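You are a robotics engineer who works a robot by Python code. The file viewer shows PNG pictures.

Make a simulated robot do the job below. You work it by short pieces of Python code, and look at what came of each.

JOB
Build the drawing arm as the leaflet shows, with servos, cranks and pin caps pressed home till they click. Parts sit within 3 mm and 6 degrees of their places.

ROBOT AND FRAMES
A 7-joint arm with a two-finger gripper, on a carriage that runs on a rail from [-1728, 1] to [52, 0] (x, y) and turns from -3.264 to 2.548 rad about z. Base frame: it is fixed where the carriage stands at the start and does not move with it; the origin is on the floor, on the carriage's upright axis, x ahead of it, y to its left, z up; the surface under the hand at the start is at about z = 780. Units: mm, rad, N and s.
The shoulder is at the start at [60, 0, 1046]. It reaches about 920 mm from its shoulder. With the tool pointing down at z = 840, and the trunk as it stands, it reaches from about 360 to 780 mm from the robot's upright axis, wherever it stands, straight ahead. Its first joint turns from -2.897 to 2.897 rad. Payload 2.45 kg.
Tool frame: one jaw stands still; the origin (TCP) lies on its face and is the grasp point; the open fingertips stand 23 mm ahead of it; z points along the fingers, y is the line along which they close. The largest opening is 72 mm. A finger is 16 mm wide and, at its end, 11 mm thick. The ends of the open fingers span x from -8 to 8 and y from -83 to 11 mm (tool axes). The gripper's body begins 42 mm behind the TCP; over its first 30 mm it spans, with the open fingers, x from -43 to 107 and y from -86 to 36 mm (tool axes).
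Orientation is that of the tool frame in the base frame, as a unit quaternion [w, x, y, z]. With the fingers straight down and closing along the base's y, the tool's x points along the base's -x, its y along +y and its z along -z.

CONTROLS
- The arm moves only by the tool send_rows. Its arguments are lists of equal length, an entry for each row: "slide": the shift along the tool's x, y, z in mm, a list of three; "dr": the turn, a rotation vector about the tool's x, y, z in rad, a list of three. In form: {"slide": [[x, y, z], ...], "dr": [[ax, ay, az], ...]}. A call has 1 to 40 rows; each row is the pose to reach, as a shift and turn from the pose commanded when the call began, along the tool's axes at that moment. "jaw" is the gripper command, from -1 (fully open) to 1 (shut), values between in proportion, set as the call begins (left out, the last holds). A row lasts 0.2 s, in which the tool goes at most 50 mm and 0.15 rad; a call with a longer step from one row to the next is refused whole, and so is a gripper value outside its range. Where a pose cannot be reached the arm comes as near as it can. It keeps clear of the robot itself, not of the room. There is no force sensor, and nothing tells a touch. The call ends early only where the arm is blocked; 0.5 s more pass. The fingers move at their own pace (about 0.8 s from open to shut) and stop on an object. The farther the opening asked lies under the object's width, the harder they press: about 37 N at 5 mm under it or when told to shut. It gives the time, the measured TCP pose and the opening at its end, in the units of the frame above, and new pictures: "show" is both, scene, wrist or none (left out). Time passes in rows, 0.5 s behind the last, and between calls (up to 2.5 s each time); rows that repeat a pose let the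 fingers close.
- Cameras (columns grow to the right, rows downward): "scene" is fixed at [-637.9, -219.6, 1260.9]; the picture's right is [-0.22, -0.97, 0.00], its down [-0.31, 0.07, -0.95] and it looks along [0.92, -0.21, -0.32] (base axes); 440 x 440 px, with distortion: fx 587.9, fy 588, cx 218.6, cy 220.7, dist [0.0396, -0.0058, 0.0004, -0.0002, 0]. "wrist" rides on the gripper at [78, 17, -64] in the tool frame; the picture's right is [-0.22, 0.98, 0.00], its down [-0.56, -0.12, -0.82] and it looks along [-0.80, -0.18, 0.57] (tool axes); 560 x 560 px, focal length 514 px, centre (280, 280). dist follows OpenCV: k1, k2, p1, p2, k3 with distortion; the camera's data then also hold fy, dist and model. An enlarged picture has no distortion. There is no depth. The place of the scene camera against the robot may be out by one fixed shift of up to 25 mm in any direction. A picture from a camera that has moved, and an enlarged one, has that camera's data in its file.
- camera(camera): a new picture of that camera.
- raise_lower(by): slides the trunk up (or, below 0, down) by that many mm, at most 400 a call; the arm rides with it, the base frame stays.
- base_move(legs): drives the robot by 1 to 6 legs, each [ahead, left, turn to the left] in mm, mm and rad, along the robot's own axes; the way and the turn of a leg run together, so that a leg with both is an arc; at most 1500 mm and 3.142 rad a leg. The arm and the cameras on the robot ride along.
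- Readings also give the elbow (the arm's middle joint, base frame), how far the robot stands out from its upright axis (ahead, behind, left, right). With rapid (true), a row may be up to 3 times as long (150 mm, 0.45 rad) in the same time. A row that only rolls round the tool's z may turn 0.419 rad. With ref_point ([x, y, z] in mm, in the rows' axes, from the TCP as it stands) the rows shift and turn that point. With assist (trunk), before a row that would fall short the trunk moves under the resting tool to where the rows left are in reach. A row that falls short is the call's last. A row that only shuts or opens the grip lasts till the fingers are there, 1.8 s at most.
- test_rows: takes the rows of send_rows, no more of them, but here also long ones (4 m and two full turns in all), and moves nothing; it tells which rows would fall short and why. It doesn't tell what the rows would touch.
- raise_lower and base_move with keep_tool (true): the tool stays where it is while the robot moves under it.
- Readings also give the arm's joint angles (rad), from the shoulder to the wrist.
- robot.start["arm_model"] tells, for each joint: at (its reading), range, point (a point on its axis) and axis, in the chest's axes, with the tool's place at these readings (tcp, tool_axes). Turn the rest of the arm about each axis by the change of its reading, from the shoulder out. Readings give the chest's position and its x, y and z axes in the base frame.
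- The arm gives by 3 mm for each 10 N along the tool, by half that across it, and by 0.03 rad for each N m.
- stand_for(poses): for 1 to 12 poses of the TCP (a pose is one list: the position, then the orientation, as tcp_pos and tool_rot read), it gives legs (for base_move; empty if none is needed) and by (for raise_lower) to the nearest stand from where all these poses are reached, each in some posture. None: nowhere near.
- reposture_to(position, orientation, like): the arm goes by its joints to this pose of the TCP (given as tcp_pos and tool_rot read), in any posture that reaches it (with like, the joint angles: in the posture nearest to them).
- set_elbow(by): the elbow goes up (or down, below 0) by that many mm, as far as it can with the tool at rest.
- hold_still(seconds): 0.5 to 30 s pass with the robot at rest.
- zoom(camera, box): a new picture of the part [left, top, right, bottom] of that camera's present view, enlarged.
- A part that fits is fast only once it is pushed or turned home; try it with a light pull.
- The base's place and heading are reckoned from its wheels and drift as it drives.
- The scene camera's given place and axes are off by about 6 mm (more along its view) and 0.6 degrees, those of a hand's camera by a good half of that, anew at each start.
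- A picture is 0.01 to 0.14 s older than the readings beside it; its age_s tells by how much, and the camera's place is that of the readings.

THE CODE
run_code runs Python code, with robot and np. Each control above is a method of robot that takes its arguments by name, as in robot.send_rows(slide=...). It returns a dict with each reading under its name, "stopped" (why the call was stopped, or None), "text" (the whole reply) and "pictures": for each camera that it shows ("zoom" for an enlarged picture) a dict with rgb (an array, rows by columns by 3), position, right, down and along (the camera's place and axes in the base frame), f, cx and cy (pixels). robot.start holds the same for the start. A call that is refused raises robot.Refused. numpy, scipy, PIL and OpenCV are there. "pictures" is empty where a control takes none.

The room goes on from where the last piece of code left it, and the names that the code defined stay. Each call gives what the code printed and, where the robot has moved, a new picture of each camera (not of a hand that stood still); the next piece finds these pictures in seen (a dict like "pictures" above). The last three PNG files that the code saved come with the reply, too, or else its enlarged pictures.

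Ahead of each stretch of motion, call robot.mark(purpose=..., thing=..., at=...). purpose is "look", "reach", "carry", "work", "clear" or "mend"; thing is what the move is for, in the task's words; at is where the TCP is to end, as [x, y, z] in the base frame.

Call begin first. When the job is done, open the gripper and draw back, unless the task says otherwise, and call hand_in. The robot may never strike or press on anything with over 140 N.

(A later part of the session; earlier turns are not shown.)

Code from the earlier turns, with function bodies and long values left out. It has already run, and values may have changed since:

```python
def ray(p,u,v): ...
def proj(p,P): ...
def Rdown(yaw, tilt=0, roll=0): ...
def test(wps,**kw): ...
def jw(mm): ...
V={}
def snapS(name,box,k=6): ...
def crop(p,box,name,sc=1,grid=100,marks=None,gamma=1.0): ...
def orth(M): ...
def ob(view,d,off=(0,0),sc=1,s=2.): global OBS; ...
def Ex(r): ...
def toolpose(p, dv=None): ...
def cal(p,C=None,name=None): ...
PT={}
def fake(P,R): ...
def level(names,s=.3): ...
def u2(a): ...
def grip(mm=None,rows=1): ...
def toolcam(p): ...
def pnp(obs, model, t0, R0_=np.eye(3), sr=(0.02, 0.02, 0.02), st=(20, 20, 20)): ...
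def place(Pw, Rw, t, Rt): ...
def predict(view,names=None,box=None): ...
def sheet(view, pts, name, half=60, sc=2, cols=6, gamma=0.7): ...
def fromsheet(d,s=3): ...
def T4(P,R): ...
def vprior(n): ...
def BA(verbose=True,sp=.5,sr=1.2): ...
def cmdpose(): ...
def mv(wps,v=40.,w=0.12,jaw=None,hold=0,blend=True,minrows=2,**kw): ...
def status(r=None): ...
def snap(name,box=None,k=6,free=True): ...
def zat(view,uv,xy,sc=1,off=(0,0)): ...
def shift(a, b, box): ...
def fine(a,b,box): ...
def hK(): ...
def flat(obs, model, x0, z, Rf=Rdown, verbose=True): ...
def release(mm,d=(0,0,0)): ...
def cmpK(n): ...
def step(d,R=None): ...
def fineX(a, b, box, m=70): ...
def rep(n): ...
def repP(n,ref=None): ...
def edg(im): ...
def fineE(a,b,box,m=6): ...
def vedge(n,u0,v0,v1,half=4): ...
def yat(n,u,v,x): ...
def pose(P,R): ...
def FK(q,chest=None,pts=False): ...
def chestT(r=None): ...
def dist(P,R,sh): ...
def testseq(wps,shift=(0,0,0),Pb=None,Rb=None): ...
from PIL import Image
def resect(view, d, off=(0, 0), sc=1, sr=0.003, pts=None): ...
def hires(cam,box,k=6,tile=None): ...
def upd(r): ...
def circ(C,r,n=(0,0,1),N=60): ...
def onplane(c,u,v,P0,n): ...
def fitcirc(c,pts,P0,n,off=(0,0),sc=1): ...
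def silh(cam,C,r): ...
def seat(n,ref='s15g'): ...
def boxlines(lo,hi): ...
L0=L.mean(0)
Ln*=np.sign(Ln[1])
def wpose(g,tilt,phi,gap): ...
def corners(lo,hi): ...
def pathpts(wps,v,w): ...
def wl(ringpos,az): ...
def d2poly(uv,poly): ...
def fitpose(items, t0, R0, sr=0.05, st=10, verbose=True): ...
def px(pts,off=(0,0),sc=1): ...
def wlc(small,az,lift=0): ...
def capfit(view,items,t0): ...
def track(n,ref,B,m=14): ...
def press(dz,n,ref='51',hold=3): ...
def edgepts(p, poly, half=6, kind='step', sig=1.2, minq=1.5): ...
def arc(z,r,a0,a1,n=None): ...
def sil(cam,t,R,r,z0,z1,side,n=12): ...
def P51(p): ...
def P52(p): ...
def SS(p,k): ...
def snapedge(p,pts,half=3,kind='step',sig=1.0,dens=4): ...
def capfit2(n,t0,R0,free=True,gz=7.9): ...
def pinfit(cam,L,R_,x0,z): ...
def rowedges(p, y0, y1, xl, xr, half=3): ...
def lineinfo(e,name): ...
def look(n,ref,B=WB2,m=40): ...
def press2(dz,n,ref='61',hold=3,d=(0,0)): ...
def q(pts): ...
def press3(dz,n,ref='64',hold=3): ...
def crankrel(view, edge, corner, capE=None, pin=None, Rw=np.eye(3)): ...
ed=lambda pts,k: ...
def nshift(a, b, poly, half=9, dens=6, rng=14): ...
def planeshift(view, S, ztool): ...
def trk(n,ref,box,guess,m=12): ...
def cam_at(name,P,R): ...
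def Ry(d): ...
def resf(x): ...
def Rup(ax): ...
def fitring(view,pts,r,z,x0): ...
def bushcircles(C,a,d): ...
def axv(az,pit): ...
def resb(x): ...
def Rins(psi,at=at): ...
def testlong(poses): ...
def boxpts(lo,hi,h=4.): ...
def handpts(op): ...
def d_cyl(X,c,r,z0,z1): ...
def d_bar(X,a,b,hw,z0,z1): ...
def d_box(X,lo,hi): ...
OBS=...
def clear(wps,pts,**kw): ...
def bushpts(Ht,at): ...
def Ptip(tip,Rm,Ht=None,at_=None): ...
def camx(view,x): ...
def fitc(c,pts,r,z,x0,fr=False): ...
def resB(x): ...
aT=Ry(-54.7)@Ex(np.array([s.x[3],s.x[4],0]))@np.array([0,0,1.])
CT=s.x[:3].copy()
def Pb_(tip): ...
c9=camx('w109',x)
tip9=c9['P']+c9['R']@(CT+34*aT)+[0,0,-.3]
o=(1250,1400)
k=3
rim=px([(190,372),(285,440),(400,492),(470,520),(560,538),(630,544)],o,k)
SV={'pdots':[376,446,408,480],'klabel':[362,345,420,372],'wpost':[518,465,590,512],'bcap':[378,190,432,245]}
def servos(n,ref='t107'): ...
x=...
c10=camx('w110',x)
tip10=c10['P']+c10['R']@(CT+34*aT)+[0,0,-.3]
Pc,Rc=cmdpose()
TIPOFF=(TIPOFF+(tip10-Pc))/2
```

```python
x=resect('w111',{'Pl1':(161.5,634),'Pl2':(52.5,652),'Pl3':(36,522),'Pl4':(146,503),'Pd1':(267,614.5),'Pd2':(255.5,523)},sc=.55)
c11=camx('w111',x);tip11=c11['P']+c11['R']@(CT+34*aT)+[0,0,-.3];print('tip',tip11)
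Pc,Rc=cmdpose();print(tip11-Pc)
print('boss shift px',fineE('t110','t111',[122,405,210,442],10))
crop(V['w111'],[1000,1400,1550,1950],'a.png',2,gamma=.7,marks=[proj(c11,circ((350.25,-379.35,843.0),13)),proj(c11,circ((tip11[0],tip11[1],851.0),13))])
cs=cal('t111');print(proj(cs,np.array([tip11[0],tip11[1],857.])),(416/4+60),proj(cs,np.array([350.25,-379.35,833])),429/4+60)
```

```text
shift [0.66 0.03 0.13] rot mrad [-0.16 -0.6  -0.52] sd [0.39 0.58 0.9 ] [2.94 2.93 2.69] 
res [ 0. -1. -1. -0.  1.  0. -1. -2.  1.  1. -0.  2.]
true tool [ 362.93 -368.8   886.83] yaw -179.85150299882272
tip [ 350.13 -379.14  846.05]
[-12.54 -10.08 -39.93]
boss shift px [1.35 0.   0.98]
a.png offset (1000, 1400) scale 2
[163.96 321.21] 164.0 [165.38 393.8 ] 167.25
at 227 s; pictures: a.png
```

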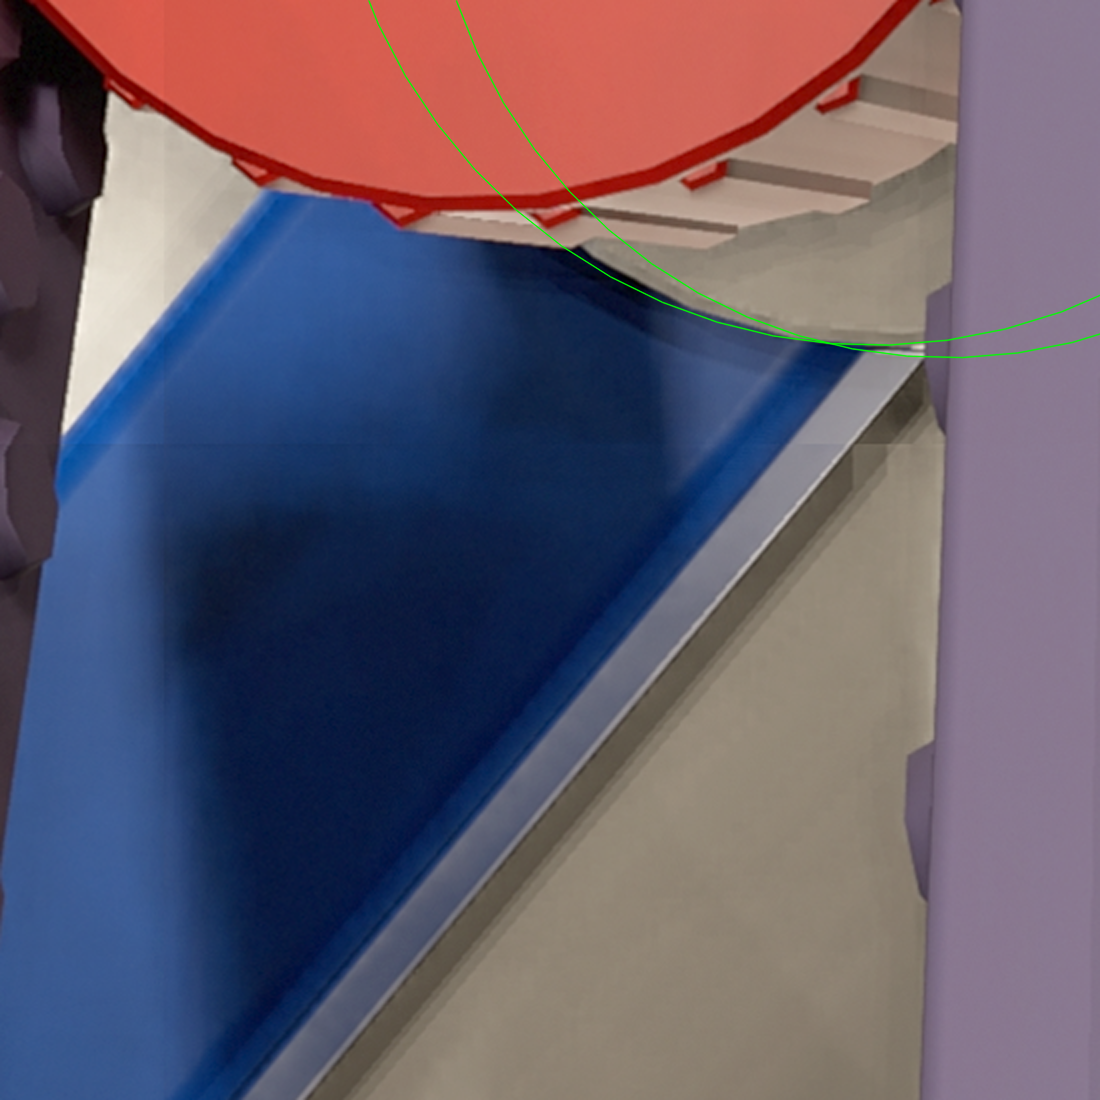

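```python
TIPOFF=np.array([-12.45,-10.1,-40.1])
r=mv([(Pb_((350.5,-379.65,844.0)),Rc),(Pb_((350.5,-379.65,839.0)),Rc)],v=2.5,hold=1)
snapS('t112',[165,215,290,325]); servos('t112')
snap('w112',[0,0,400,330],free=True)
print('bush shift',trk('t112','t111',[130,235,200,300],(1,20),m=10),'boss',fineE('t111','t112',[122,405,210,442],10))
crop(V['t112'],[60,190,260,450],'b.png',4,gamma=.9);
```

```text
6 rows t 228.3 cmd [ 362.95 -369.55  879.1 ] meas [ 362.41 -369.04  879.68] err [-0.54  0.51  0.58] roterr [-0.3  0.5  1.5] yaw -179.86 w 20.5 q [0.81, 0.96, 0.1, 1.67, -1.17, 1.68, -0.8] 
t112 {'pdots': [-0.01, -0.01, 0.98], 'klabel': [0.04, -0.03, 0.92], 'wpost': [-0.02, -0.03, 1.0], 'bcap': [0.07, 0.0, 0.99]}
bush shift [ 2.5  21.25  0.99] boss [-1.03 -0.47  0.94]
b.png offset (60, 190) scale 4
at 228 s; pictures: scene, wrist, b.png
```

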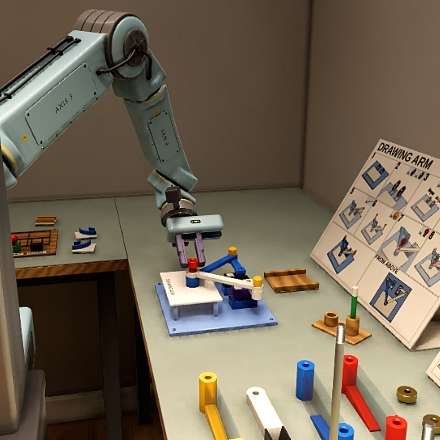

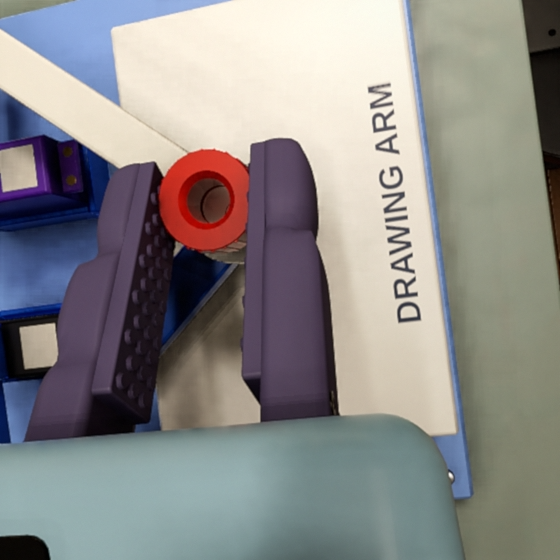

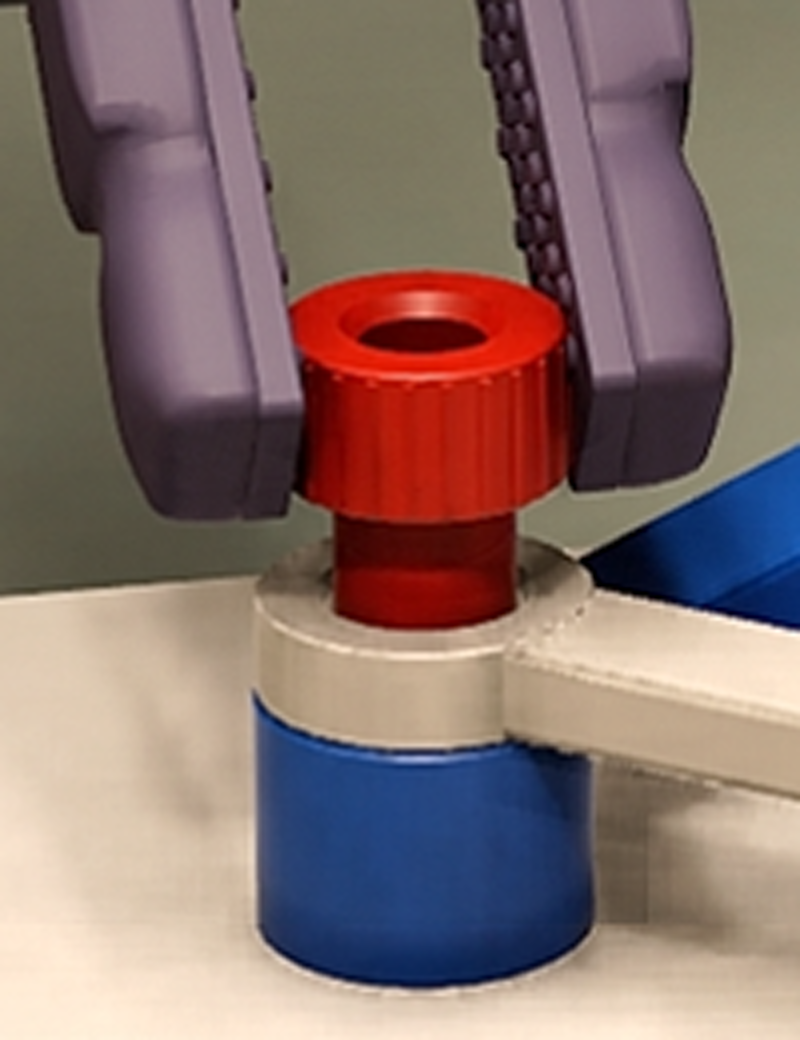

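```python
r=mv([(Pb_((350.5,-379.55,832.9)),Rc)],v=3.5,hold=1)
snapS('t113',[165,215,290,325]); servos('t113')
robot.mark(purpose='clear',thing='red bush',at=(Pb_((350.5,-378.5,832.9))).round(1).tolist())
release(30,(0,1.1,0))
snapS('t114',[165,215,290,325]); servos('t114')
snap('w114',[0,0,400,330],free=True)
a=crop(V['t113'],[80,220,250,450],None,4,gamma=.9);b=crop(V['t114'],[80,220,250,450],None,4,gamma=.9);Image.fromarray(np.hstack([a,b])).save('b.png')
crop(V['w114'],[0,0,2400,1980],'a.png',.55,gamma=1.0);
```

```text
5 rows t 229.4 cmd [ 362.95 -369.45  873.  ] meas [ 362.04 -369.6   872.87] err [-0.91 -0.15 -0.13] roterr [1.5 1.9 1.6] yaw -179.71 w 20.5 q [0.81, 0.97, 0.1, 1.67, -1.16, 1.66, -0.79] 
t113 {'pdots': [-0.02, -0.01, 0.97], 'klabel': [0.03, -0.03, 0.92], 'wpost': [-0.03, -0.02, 1.0], 'bcap': [0.06, 0.01, 0.99]}
t 230.1 cmd [ 362.95 -368.35  873.  ] meas [ 363.07 -368.88  873.11] err [ 0.12 -0.53  0.11] roterr [ 0.8 -0.8  1.1] yaw -179.79 w 30.5 q [0.81, 0.97, 0.1, 1.67, -1.16, 1.66, -0.79] 
t114 {'pdots': [-0.02, -0.01, 0.97], 'klabel': [0.03, -0.03, 0.92], 'wpost': [-0.02, -0.02, 1.0], 'bcap': [0.05, 0.02, 0.99]}
None offset (80, 220) scale 4
None offset (80, 220) scale 4
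a.png offset (0, 0) scale 0.55
at 230 s; pictures: scene, wrist, b.png, a.png
```

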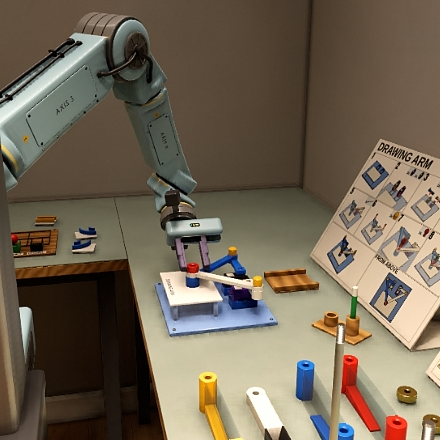

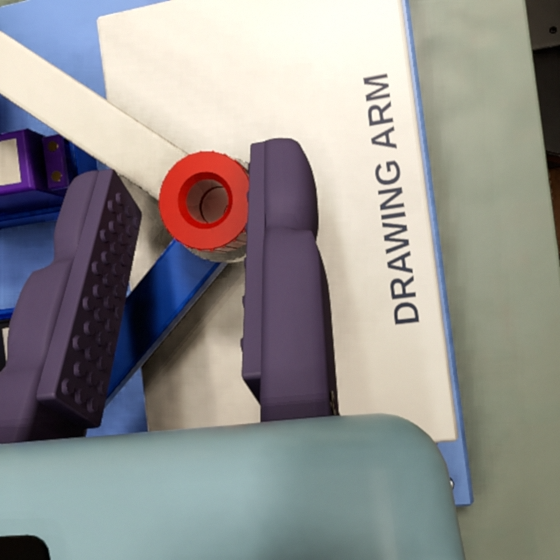

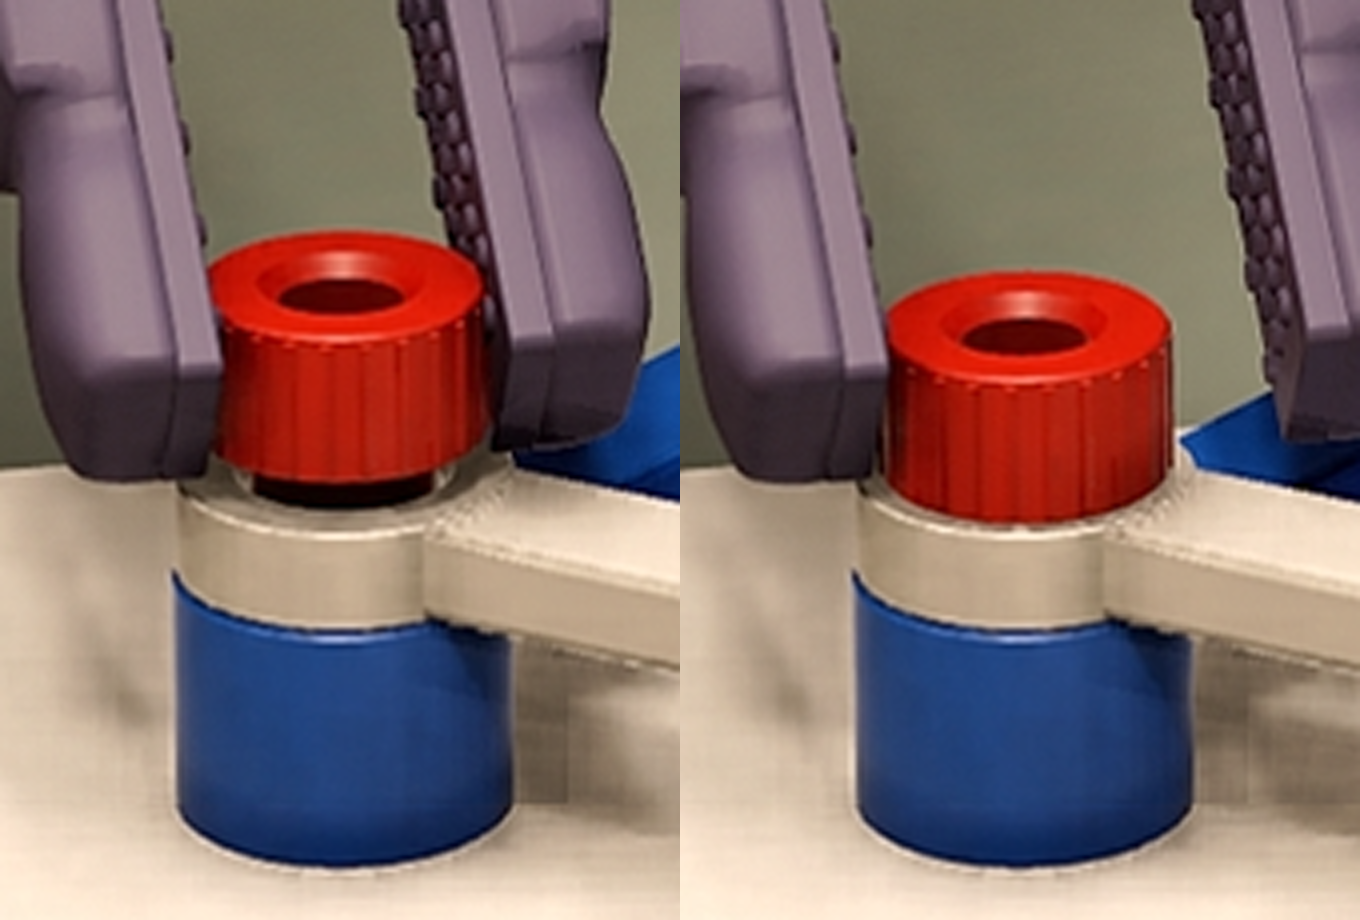

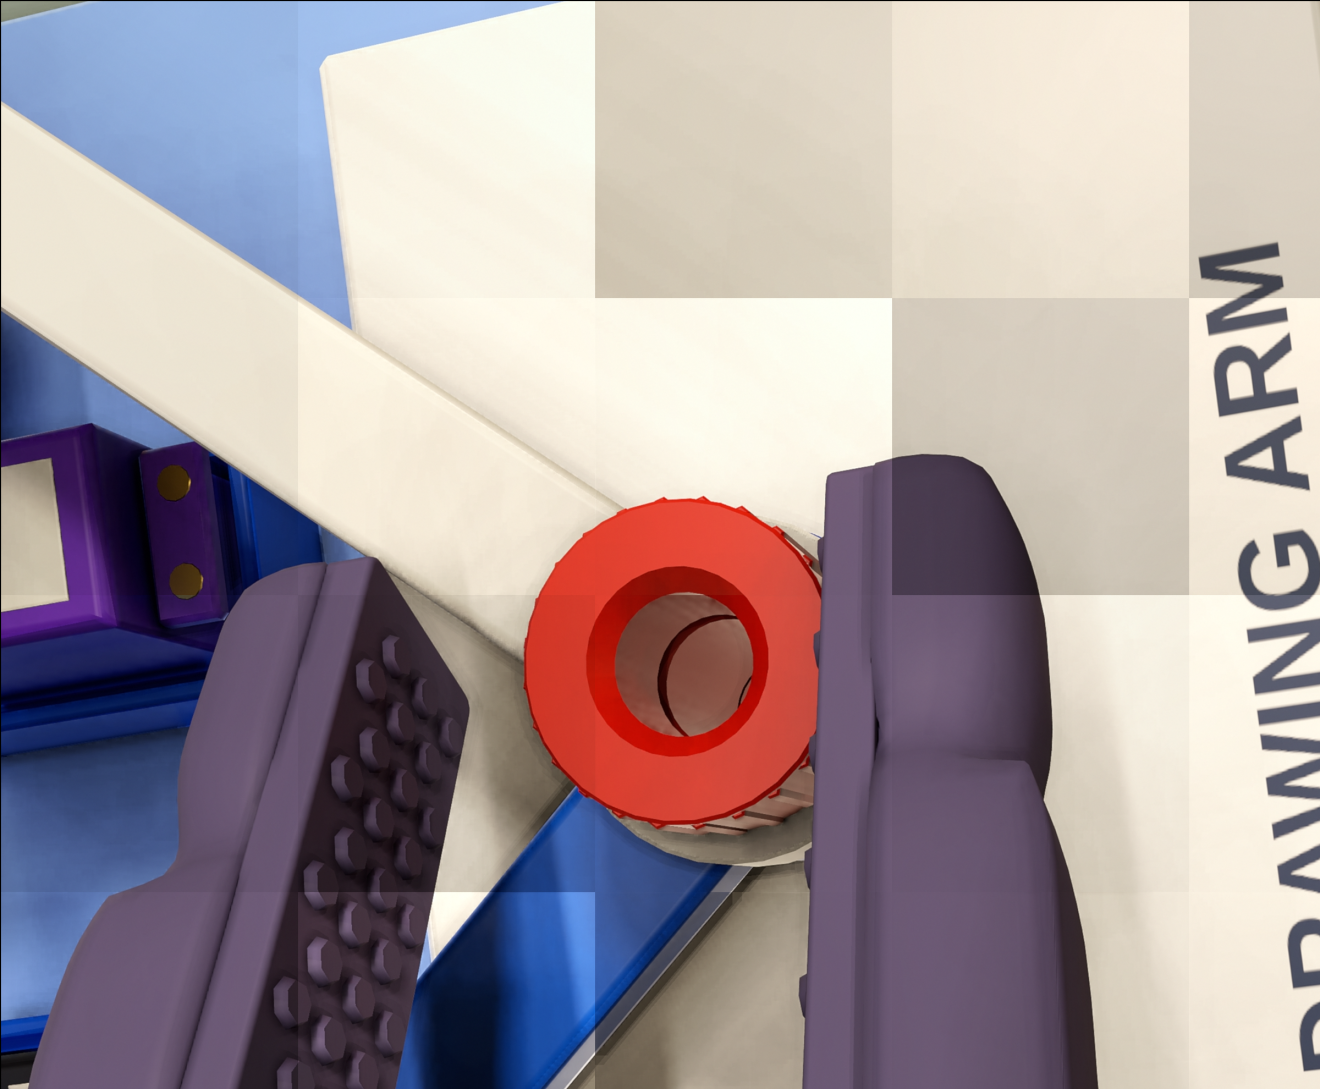

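```python
snapS('p114',[305,278,378,351])
c=cal('p114');print(PT['pentop'],proj(c,PT['pentop']),PT['tube'],L0,Ln)
crop(V['p114'],[0,0,440,440],'b.png',2.4,gamma=.85)
vis=[]
for n,p in V.items():
    if p.get('cam')=='wrist' and 'P' in p:
        try: c=cal(n)
        except Exception: continue
        X=np.array([[185,-619.6,870.],[185,-619.6,815.]])
        if ((X-c['position'])@c['along']).min()<20: continue
        uv=proj(c,X);H_,W_=p['rgb'].shape[:2]
        if (uv>0).all() and (uv[:,0]<W_).all() and (uv[:,1]<H_).all(): vis.append(n);print(n,uv.round(0).tolist(),c['position'].round(0))
```

```text
[ 184.64 -619.54  869.86] [301.51  55.79] [ 223.38 -598.89  803.11] [ 333.74 -708.82  827.77] [-0.01  0.86  0.5 ]
b.png offset (0, 0) scale 2.4
w1 [[1259.0, 512.0], [1259.0, 211.0]] [ 125. -310. 1178.]
w0 [[196.0, 338.0], [199.0, 300.0]] [-334. -403. 1176.]
w40 [[1767.0, 2110.0], [1750.0, 1676.0]] [ 424. -340.  937.]
w41 [[2286.0, 2143.0], [2246.0, 1694.0]] [ 424. -341.  926.]
w42 [[2294.0, 2224.0], [2253.0, 1768.0]] [ 423. -341.  916.]
w44 [[2293.0, 2312.0], [2251.0, 1848.0]] [ 424. -342.  907.]
w48 [[2030.0, 2494.0], [1987.0, 1905.0]] [ 332. -428.  959.]
w52b [[2181.0, 2572.0], [2119.0, 1963.0]] [ 323. -421.  952.]
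at 230 s; pictures: b.png
```

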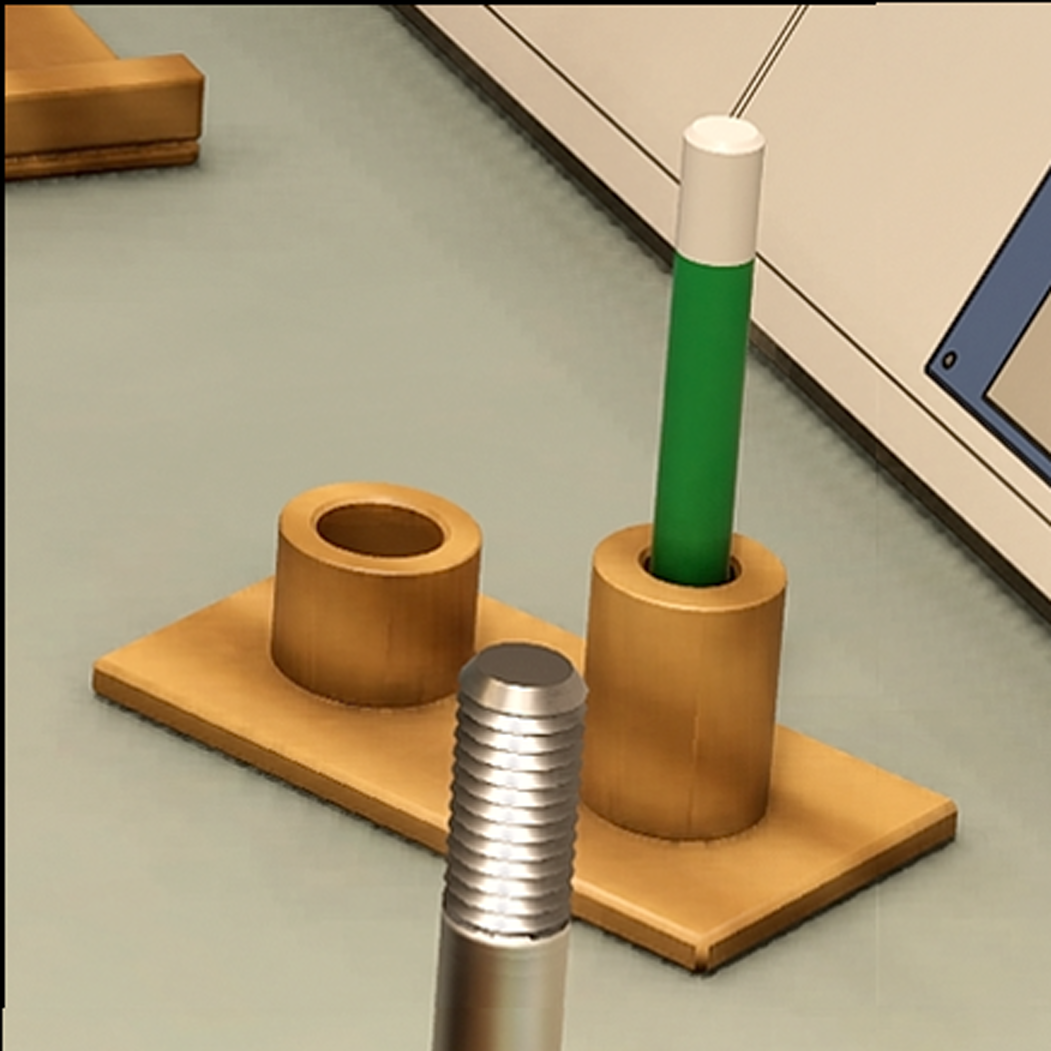

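```python
ims=[]
for n in ['w40','w42','w44','w48','w52b']:
    c=cal(n);uv=proj(c,np.array([185,-619.6,835.]));l=int(uv[0]-140);t=int(uv[1]-480);print(n,l,t)
    im=np.zeros((900,280,3),np.uint8);src=V[n]['rgb'][t:t+900,l:l+280];im[:src.shape[0]]=src;ims.append((255*(im/255.)**.8).astype(np.uint8))
Image.fromarray(np.hstack(ims)).save('a.png')
```

```text
w40 1616 1349
w42 2127 1448
w44 2125 1531
w48 1861 1622
w52b 1999 1687
at 230 s; pictures: a.png
```

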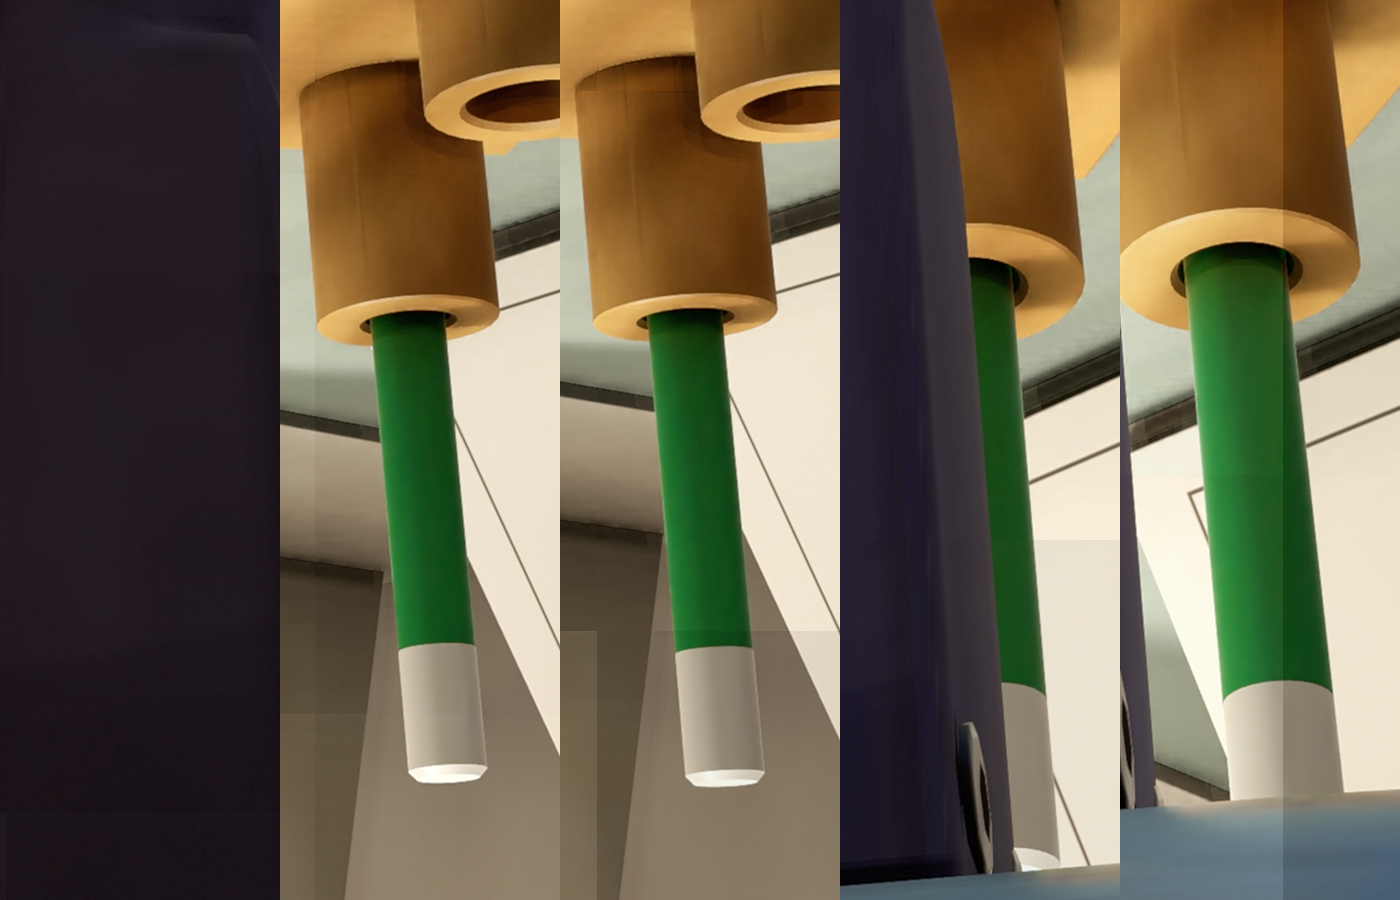

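```python
def tri2(obs):
    A=np.zeros((3,3));b=np.zeros(3)
    for n,uv in obs:
        o_,d=ray(cal(n),*uv);d=d/np.linalg.norm(d);M_=np.eye(3)-np.outer(d,d);A+=M_;b+=M_@o_
    X=np.linalg.solve(A,b);return X,[np.round(proj(cal(n),X)-uv,1).tolist() for n,uv in obs]
top=tri2([('p114',np.array([724,130])/2.4),('w42',np.array([448-280+2127,776+1448])),('w44',np.array([725-560+2125,780+1531]))]);print('top',top)
mouth=tri2([('p114',np.array([690,565])/2.4),('w42',np.array([408-280+2127,321+1448])),('w44',np.array([685-560+2125,319+1531])),('w52b',np.array([1237-1120+1999,270+1687]))]);print('mouth',mouth)
band=tri2([('p114',np.array([715,252])/2.4),('w42',np.array([437.5-280+2127,651+1448])),('w44',np.array([714-560+2125,654+1531])),('w52b',np.array([1278-1120+1999,702+1687]))]);print('band',band)
c=cal('w52b');d=(band[0]-c['position'])@c['along'];print('dia',(1334-1223)*d/c['f'])
c=cal('w42');d=(band[0]-c['position'])@c['along'];print('dia',(476-399)*d/c['f'])
c=cal('p114');d=(band[0]-c['position'])@c['along'];print('dia',(755-675)/2.4*d/c['f'], onplane(c,676/2.4,812/2.4,mouth[0],np.array([1.,0,0])))
Image.fromarray(np.zeros((8,8,3),np.uint8)).save('a.png')
```

```text
top (array([ 184.89, -619.64,  870.05]), [[-0.2, 0.6], [-1.6, 0.2], [2.4, 1.1]])
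mouth (array([ 184.99, -619.64,  815.04]), [[-1.0, 0.9], [-2.3, -0.9], [1.4, -1.8], [3.2, 7.1]])
band (array([ 184.73, -619.66,  855.2 ]), [[-0.2, -0.3], [-3.5, -1.8], [0.8, -2.1], [3.5, 5.1]])
dia 9.04611677383877
dia 9.043038744099997
dia 9.131737098784921 [ 184.99 -620.72  783.16]
at 230 s; pictures: a.png
```

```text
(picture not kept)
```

```python
Pc,Rc=cmdpose();R=Rdown(180)
PEN=np.array([184.9,-619.65,870.])
Pp=np.array([PEN[0],PEN[1]+4.5+1.5,900.5])
RING=[350.5,-379.4];BOSS=RING
OBS['bush']=lambda X:d_cyl(X,RING,11.2,851,863.5)
wps=[(Pc+[4,1.5,24],Rc),(np.array([335.,-415,925]),Ry(38)@R),(np.array([235.,-560,935]),Ry(8)@R),(Pp+[0,0,12],R),(Pp,R)]
clear(wps,handpts(30),v=42,w=.13);test(wps,v=42,w=.13)
for zt in (68,72,78): print(zt,proj(toolcam('w114'),np.array([0,-4.3,zt]))/6)
```

```text
12 rows {'wlink': (5.7, 0), 'blink': (12.7, 0), 'ring': (3.5, 0), 'boss': (11.6, 0), 'pen': (5.5, 11), 'bush': (0.2, 0)}
12 every row is in reach
68 [244.04  60.22]
72 [244.51  52.13]
78 [245.18  40.46]
at 230 s; pictures: scene, wrist
```

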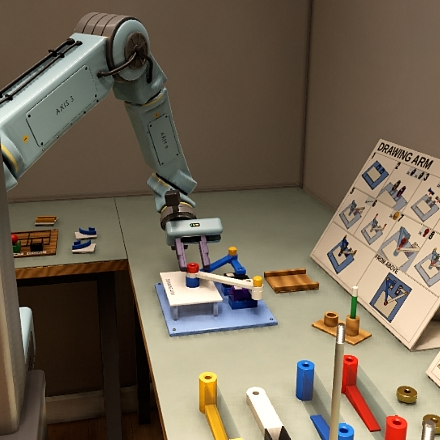

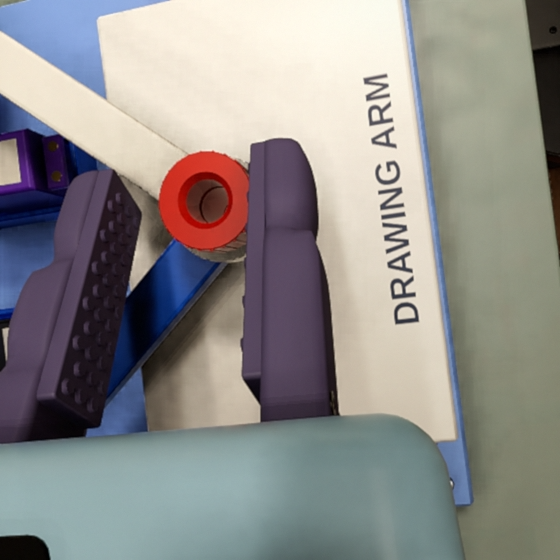

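```python
wps=[(Pc+[1,3,5],Rc),(Pc+[4,3,30],Rc),(np.array([335.,-412,928]),Ry(38)@R),(np.array([235.,-560,936]),Ry(8)@R),(Pp+[0,0,13],R),(Pp,R)]
clear(wps,handpts(30),v=40,w=.13)
robot.mark(purpose='reach',thing='green pen',at=[184.9,-614.0,853.0])
r=mv(wps,v=40,w=.13,hold=3)
snap('w115',[100,0,400,280],free=True); snapS('t115',[165,215,290,325]); servos('t115'); snapS('p115',[305,262,378,335])
c=cal('w115');print(c['P'])
crop(V['w115'],[300,0,1300,1200],'a.png',.9,gamma=.8,marks=[proj(c,circ(PEN,3.7)),proj(c,circ(PEN-[0,0,14.8],4.5)),proj(c,circ((185,-619.65,815),11))])
crop(V['t115'],[0,0,750,660],'b.png',1.6,gamma=.85);
```

```text
12 rows {'wlink': (5.0, 0), 'blink': (12.4, 0), 'ring': (3.0, 0), 'boss': (11.1, 0), 'pen': (5.5, 11), 'bush': (0.7, 0)}
15 rows t 233.2 cmd [ 184.9  -613.65  900.5 ] meas [ 183.98 -613.04  900.42] err [-0.92  0.61 -0.08] roterr [-2.4  1.4  1.3] yaw -179.92 w 30.5 q [1.68, 0.96, 0.42, 1.36, -0.73, 1.07, -1.44] 
t115 {'pdots': [0.0, 0.01, 0.94], 'klabel': [0.06, -0.03, 0.91], 'wpost': [-0.03, 0.02, 1.0], 'bcap': [0.06, 0.02, 0.99]}
[ 184.29 -613.24  900.45]
a.png offset (300, 0) scale 0.9
b.png offset (0, 0) scale 1.6
at 233 s; pictures: scene, wrist, a.png, b.png
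```

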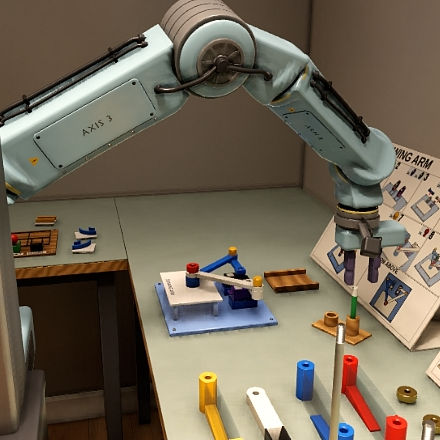

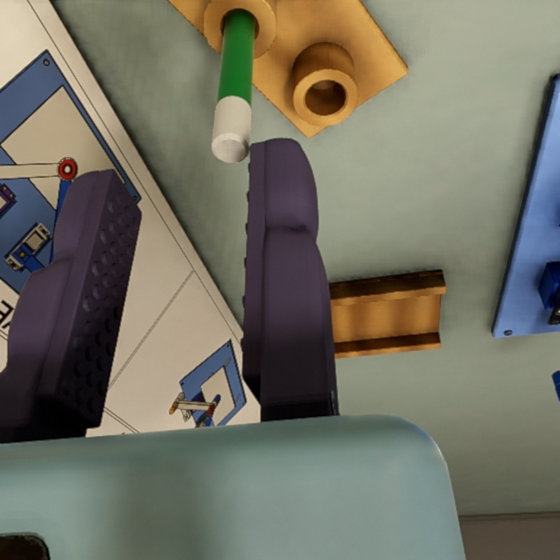

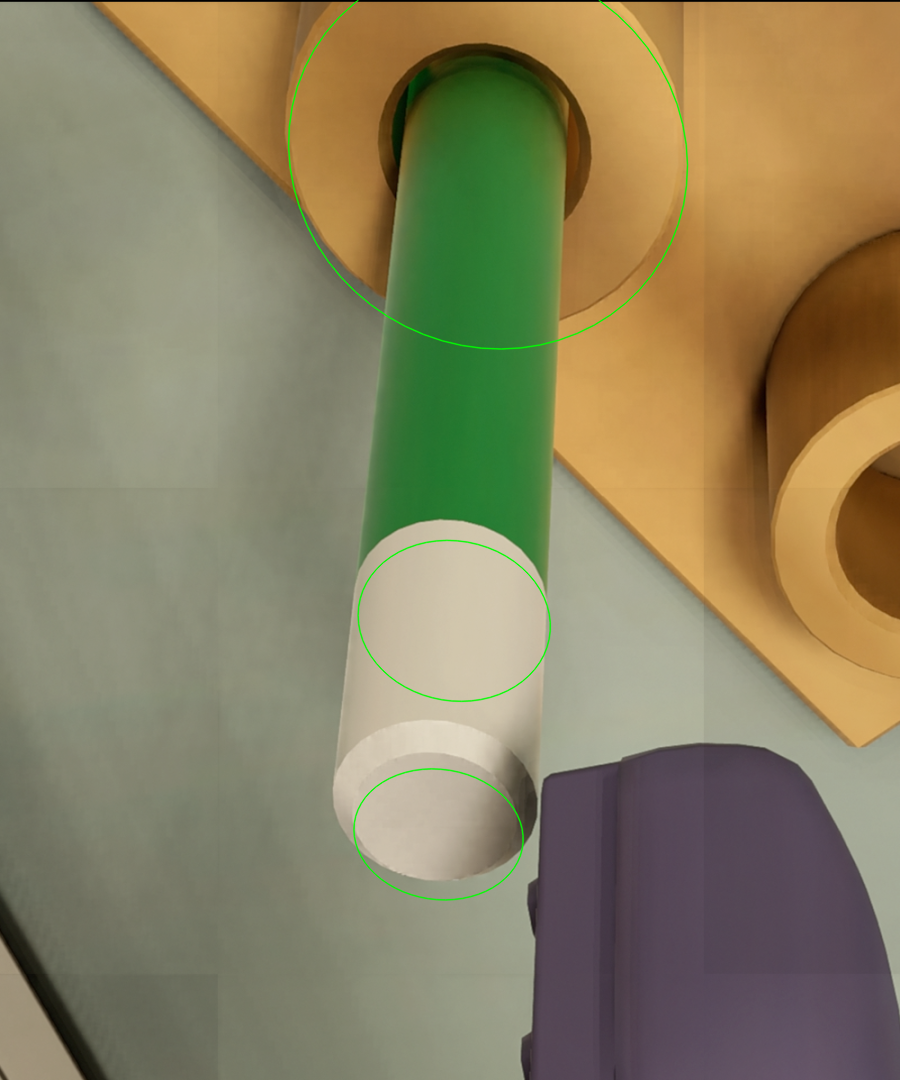

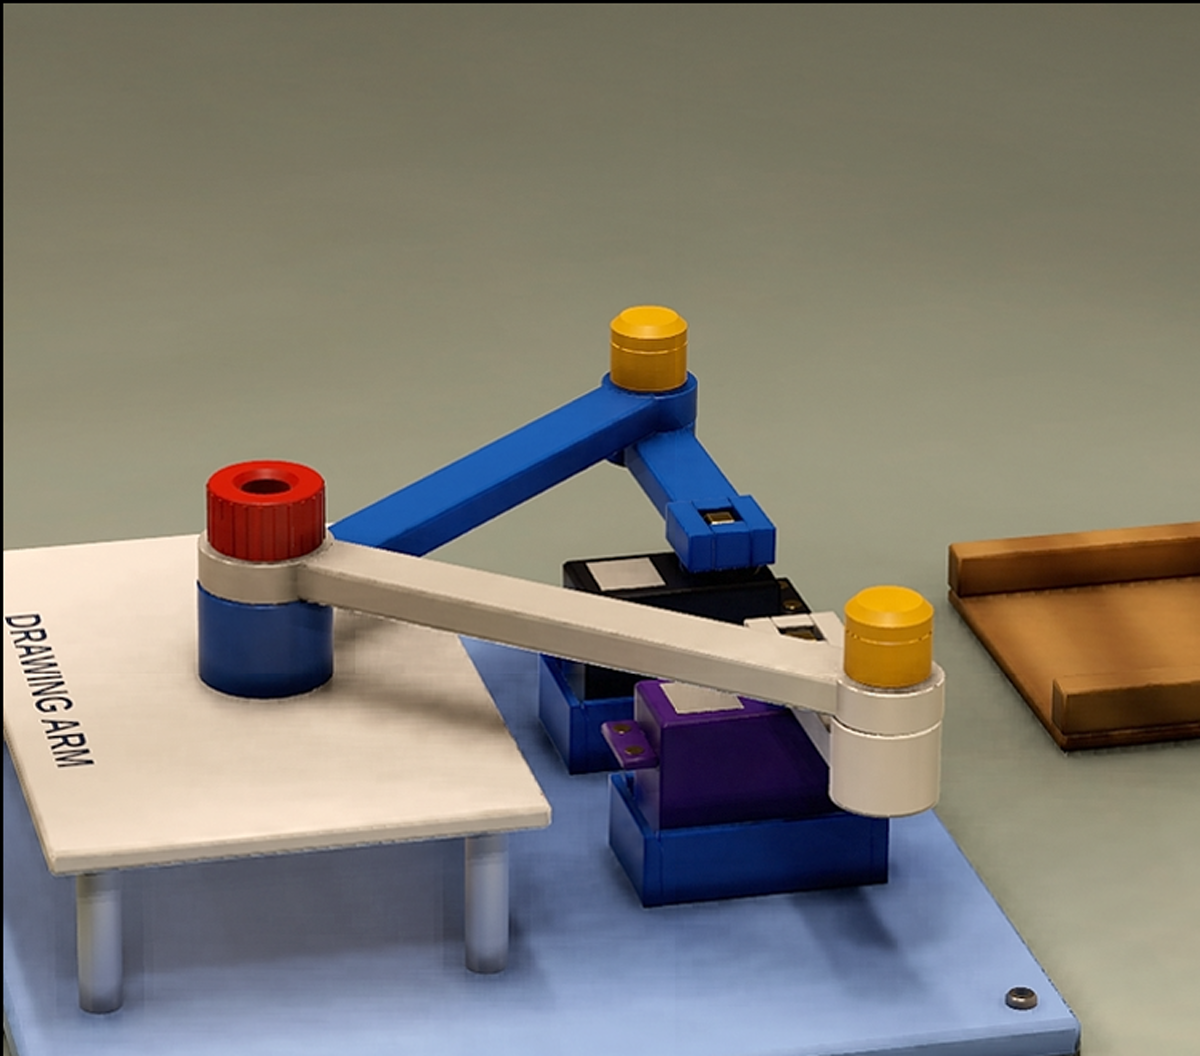

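```python
r=mv([(np.array([184.7,-613.9,885.]),R),(np.array([184.7,-614.05,853.]),R)],v=16,hold=2,jaw=jw(18))
snap('w116',[100,0,400,440],free=True); snapS('p116',[305,278,378,351])
c=cal('w116');print(c['P'])
crop(V['w116'],[300,0,1300,2500],'a.png',.45,gamma=.7,marks=[proj(c,circ(PEN,3.7)),proj(c,circ(PEN-[0,0,14.8],4.5)),proj(c,circ((185,-619.65,815),11)),proj(c,circ((185,-619.65,815),4.5))])
crop(V['p116'],[0,0,440,440],'b.png',2.2,gamma=.85);
```

```text
7 rows t 234.7 cmd [ 184.7  -614.05  853.  ] meas [ 182.85 -613.17  852.91] err [-1.85  0.88 -0.09] roterr [-0.8  2.6  1.9] yaw -179.89 w 18.5 q [1.67, 1.03, 0.4, 1.36, -0.73, 0.98, -1.4] 
[ 183.46 -613.46  852.94]
a.png offset (300, 0) scale 0.45
b.png offset (0, 0) scale 2.2
at 235 s; pictures: scene, wrist, a.png, b.png
```

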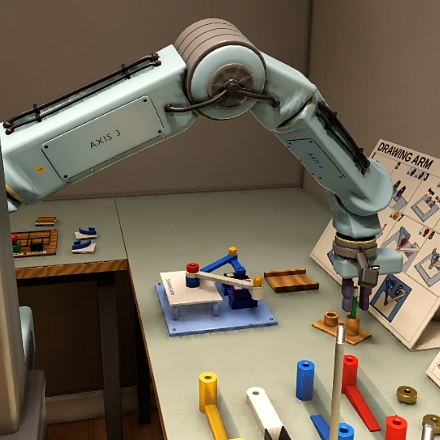

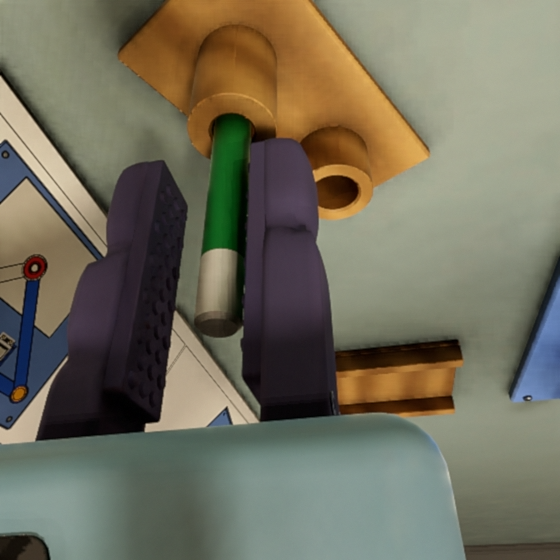

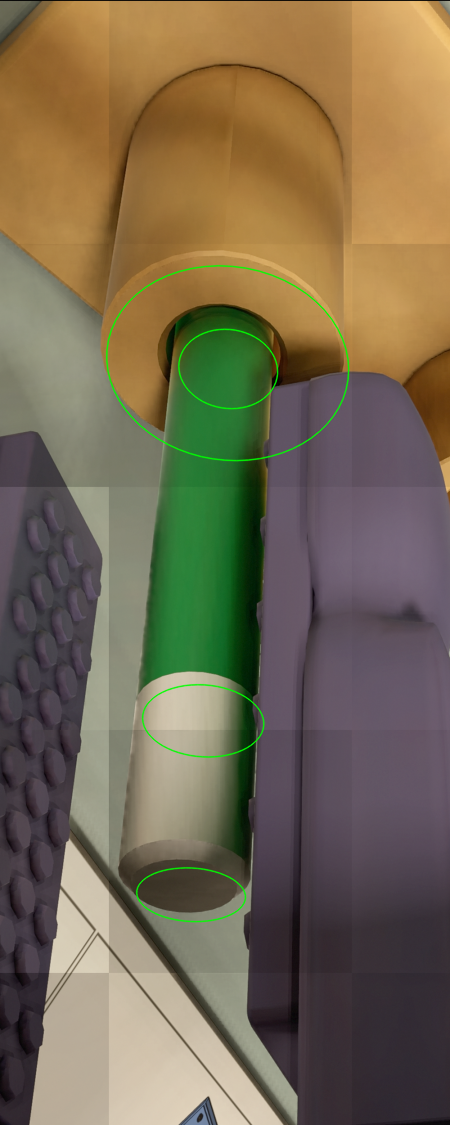

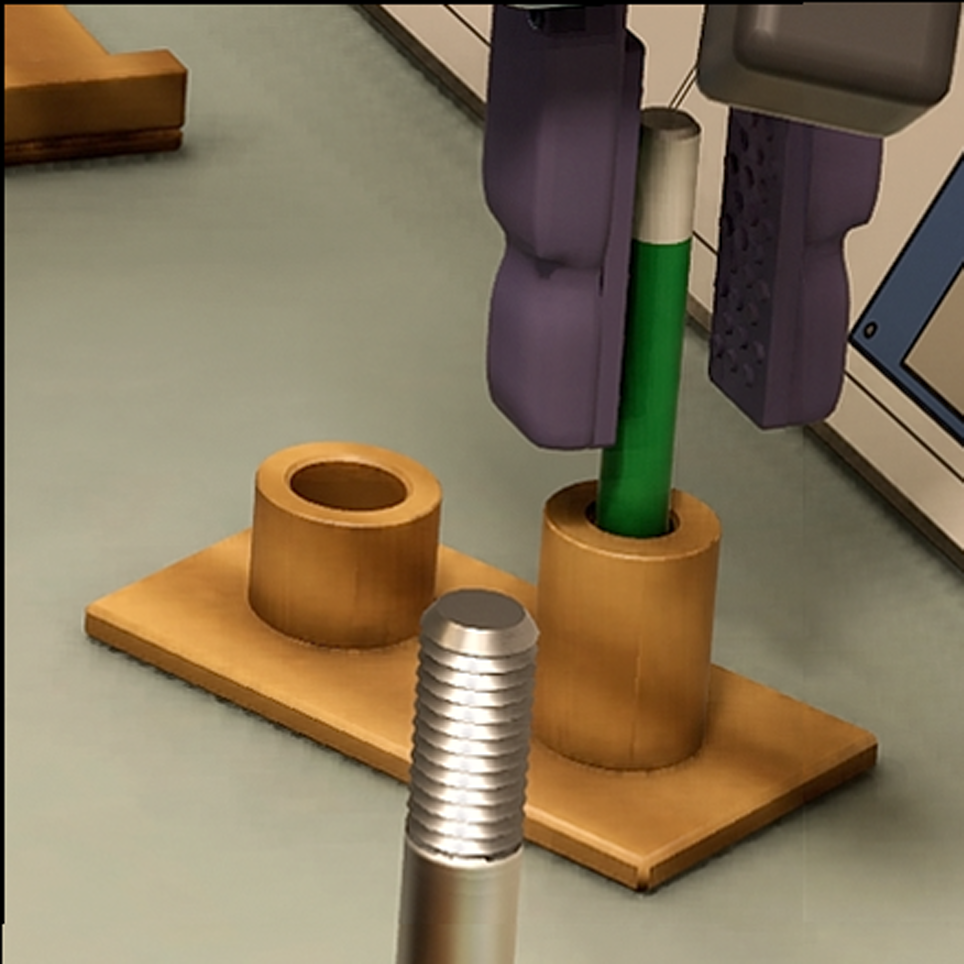

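```python
step((0,-1.8,0)); grip(None,1)
snapS('p117',[305,278,378,351])
robot.mark(purpose='carry',thing='green pen',at=[350.5,-375.4,893.5])
Pc,Rc=cmdpose()
r=mv([(Pc+[0,0,48],Rc)],v=16,hold=0)
snapS('p118',[305,262,378,351]); snap('w118',[100,0,400,440],free=True)
print('stand',fineE('p114','p117',[40,270,130,330],8),'pen',fineE('p114','p117',[268,210,312,240],8))
crop(V['w118'],[300,0,1300,2500],'a.png',.45,gamma=.7)
crop(V['p118'],[0,0,440,540],'b.png',2.0,gamma=.85);
```

```text
t 235.2 cmd [ 184.7  -615.85  853.  ] meas [ 183.33 -615.69  853.02] err [-1.37  0.16  0.02] roterr [-1.2 -0.2  1.8] yaw -179.90 w 18.5 q [1.67, 1.03, 0.4, 1.35, -0.73, 0.99, -1.4] 
t 236.0 cmd [ 184.7  -615.85  853.  ] meas [ 183.33 -615.58  853.07] err [-1.37  0.27  0.07] roterr [-1.3 -0.1  1.9] yaw -179.89 w 7.7 q [1.67, 1.03, 0.4, 1.35, -0.73, 0.99, -1.4] 
5 rows t 237.4 cmd [ 184.7  -615.85  901.  ] meas [ 184.01 -614.83  901.56] err [-0.69  1.02  0.56] roterr [-1.3  0.3  0.6] yaw -179.96 w 7.7 q [1.67, 0.96, 0.41, 1.35, -0.71, 1.08, -1.46] 
stand [ 0.03 -0.01  0.99] pen [-0.51 -0.25  0.81]
a.png offset (300, 0) scale 0.45
b.png offset (0, 0) scale 2.0
at 237 s; pictures: scene, wrist, a.png, b.png
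```

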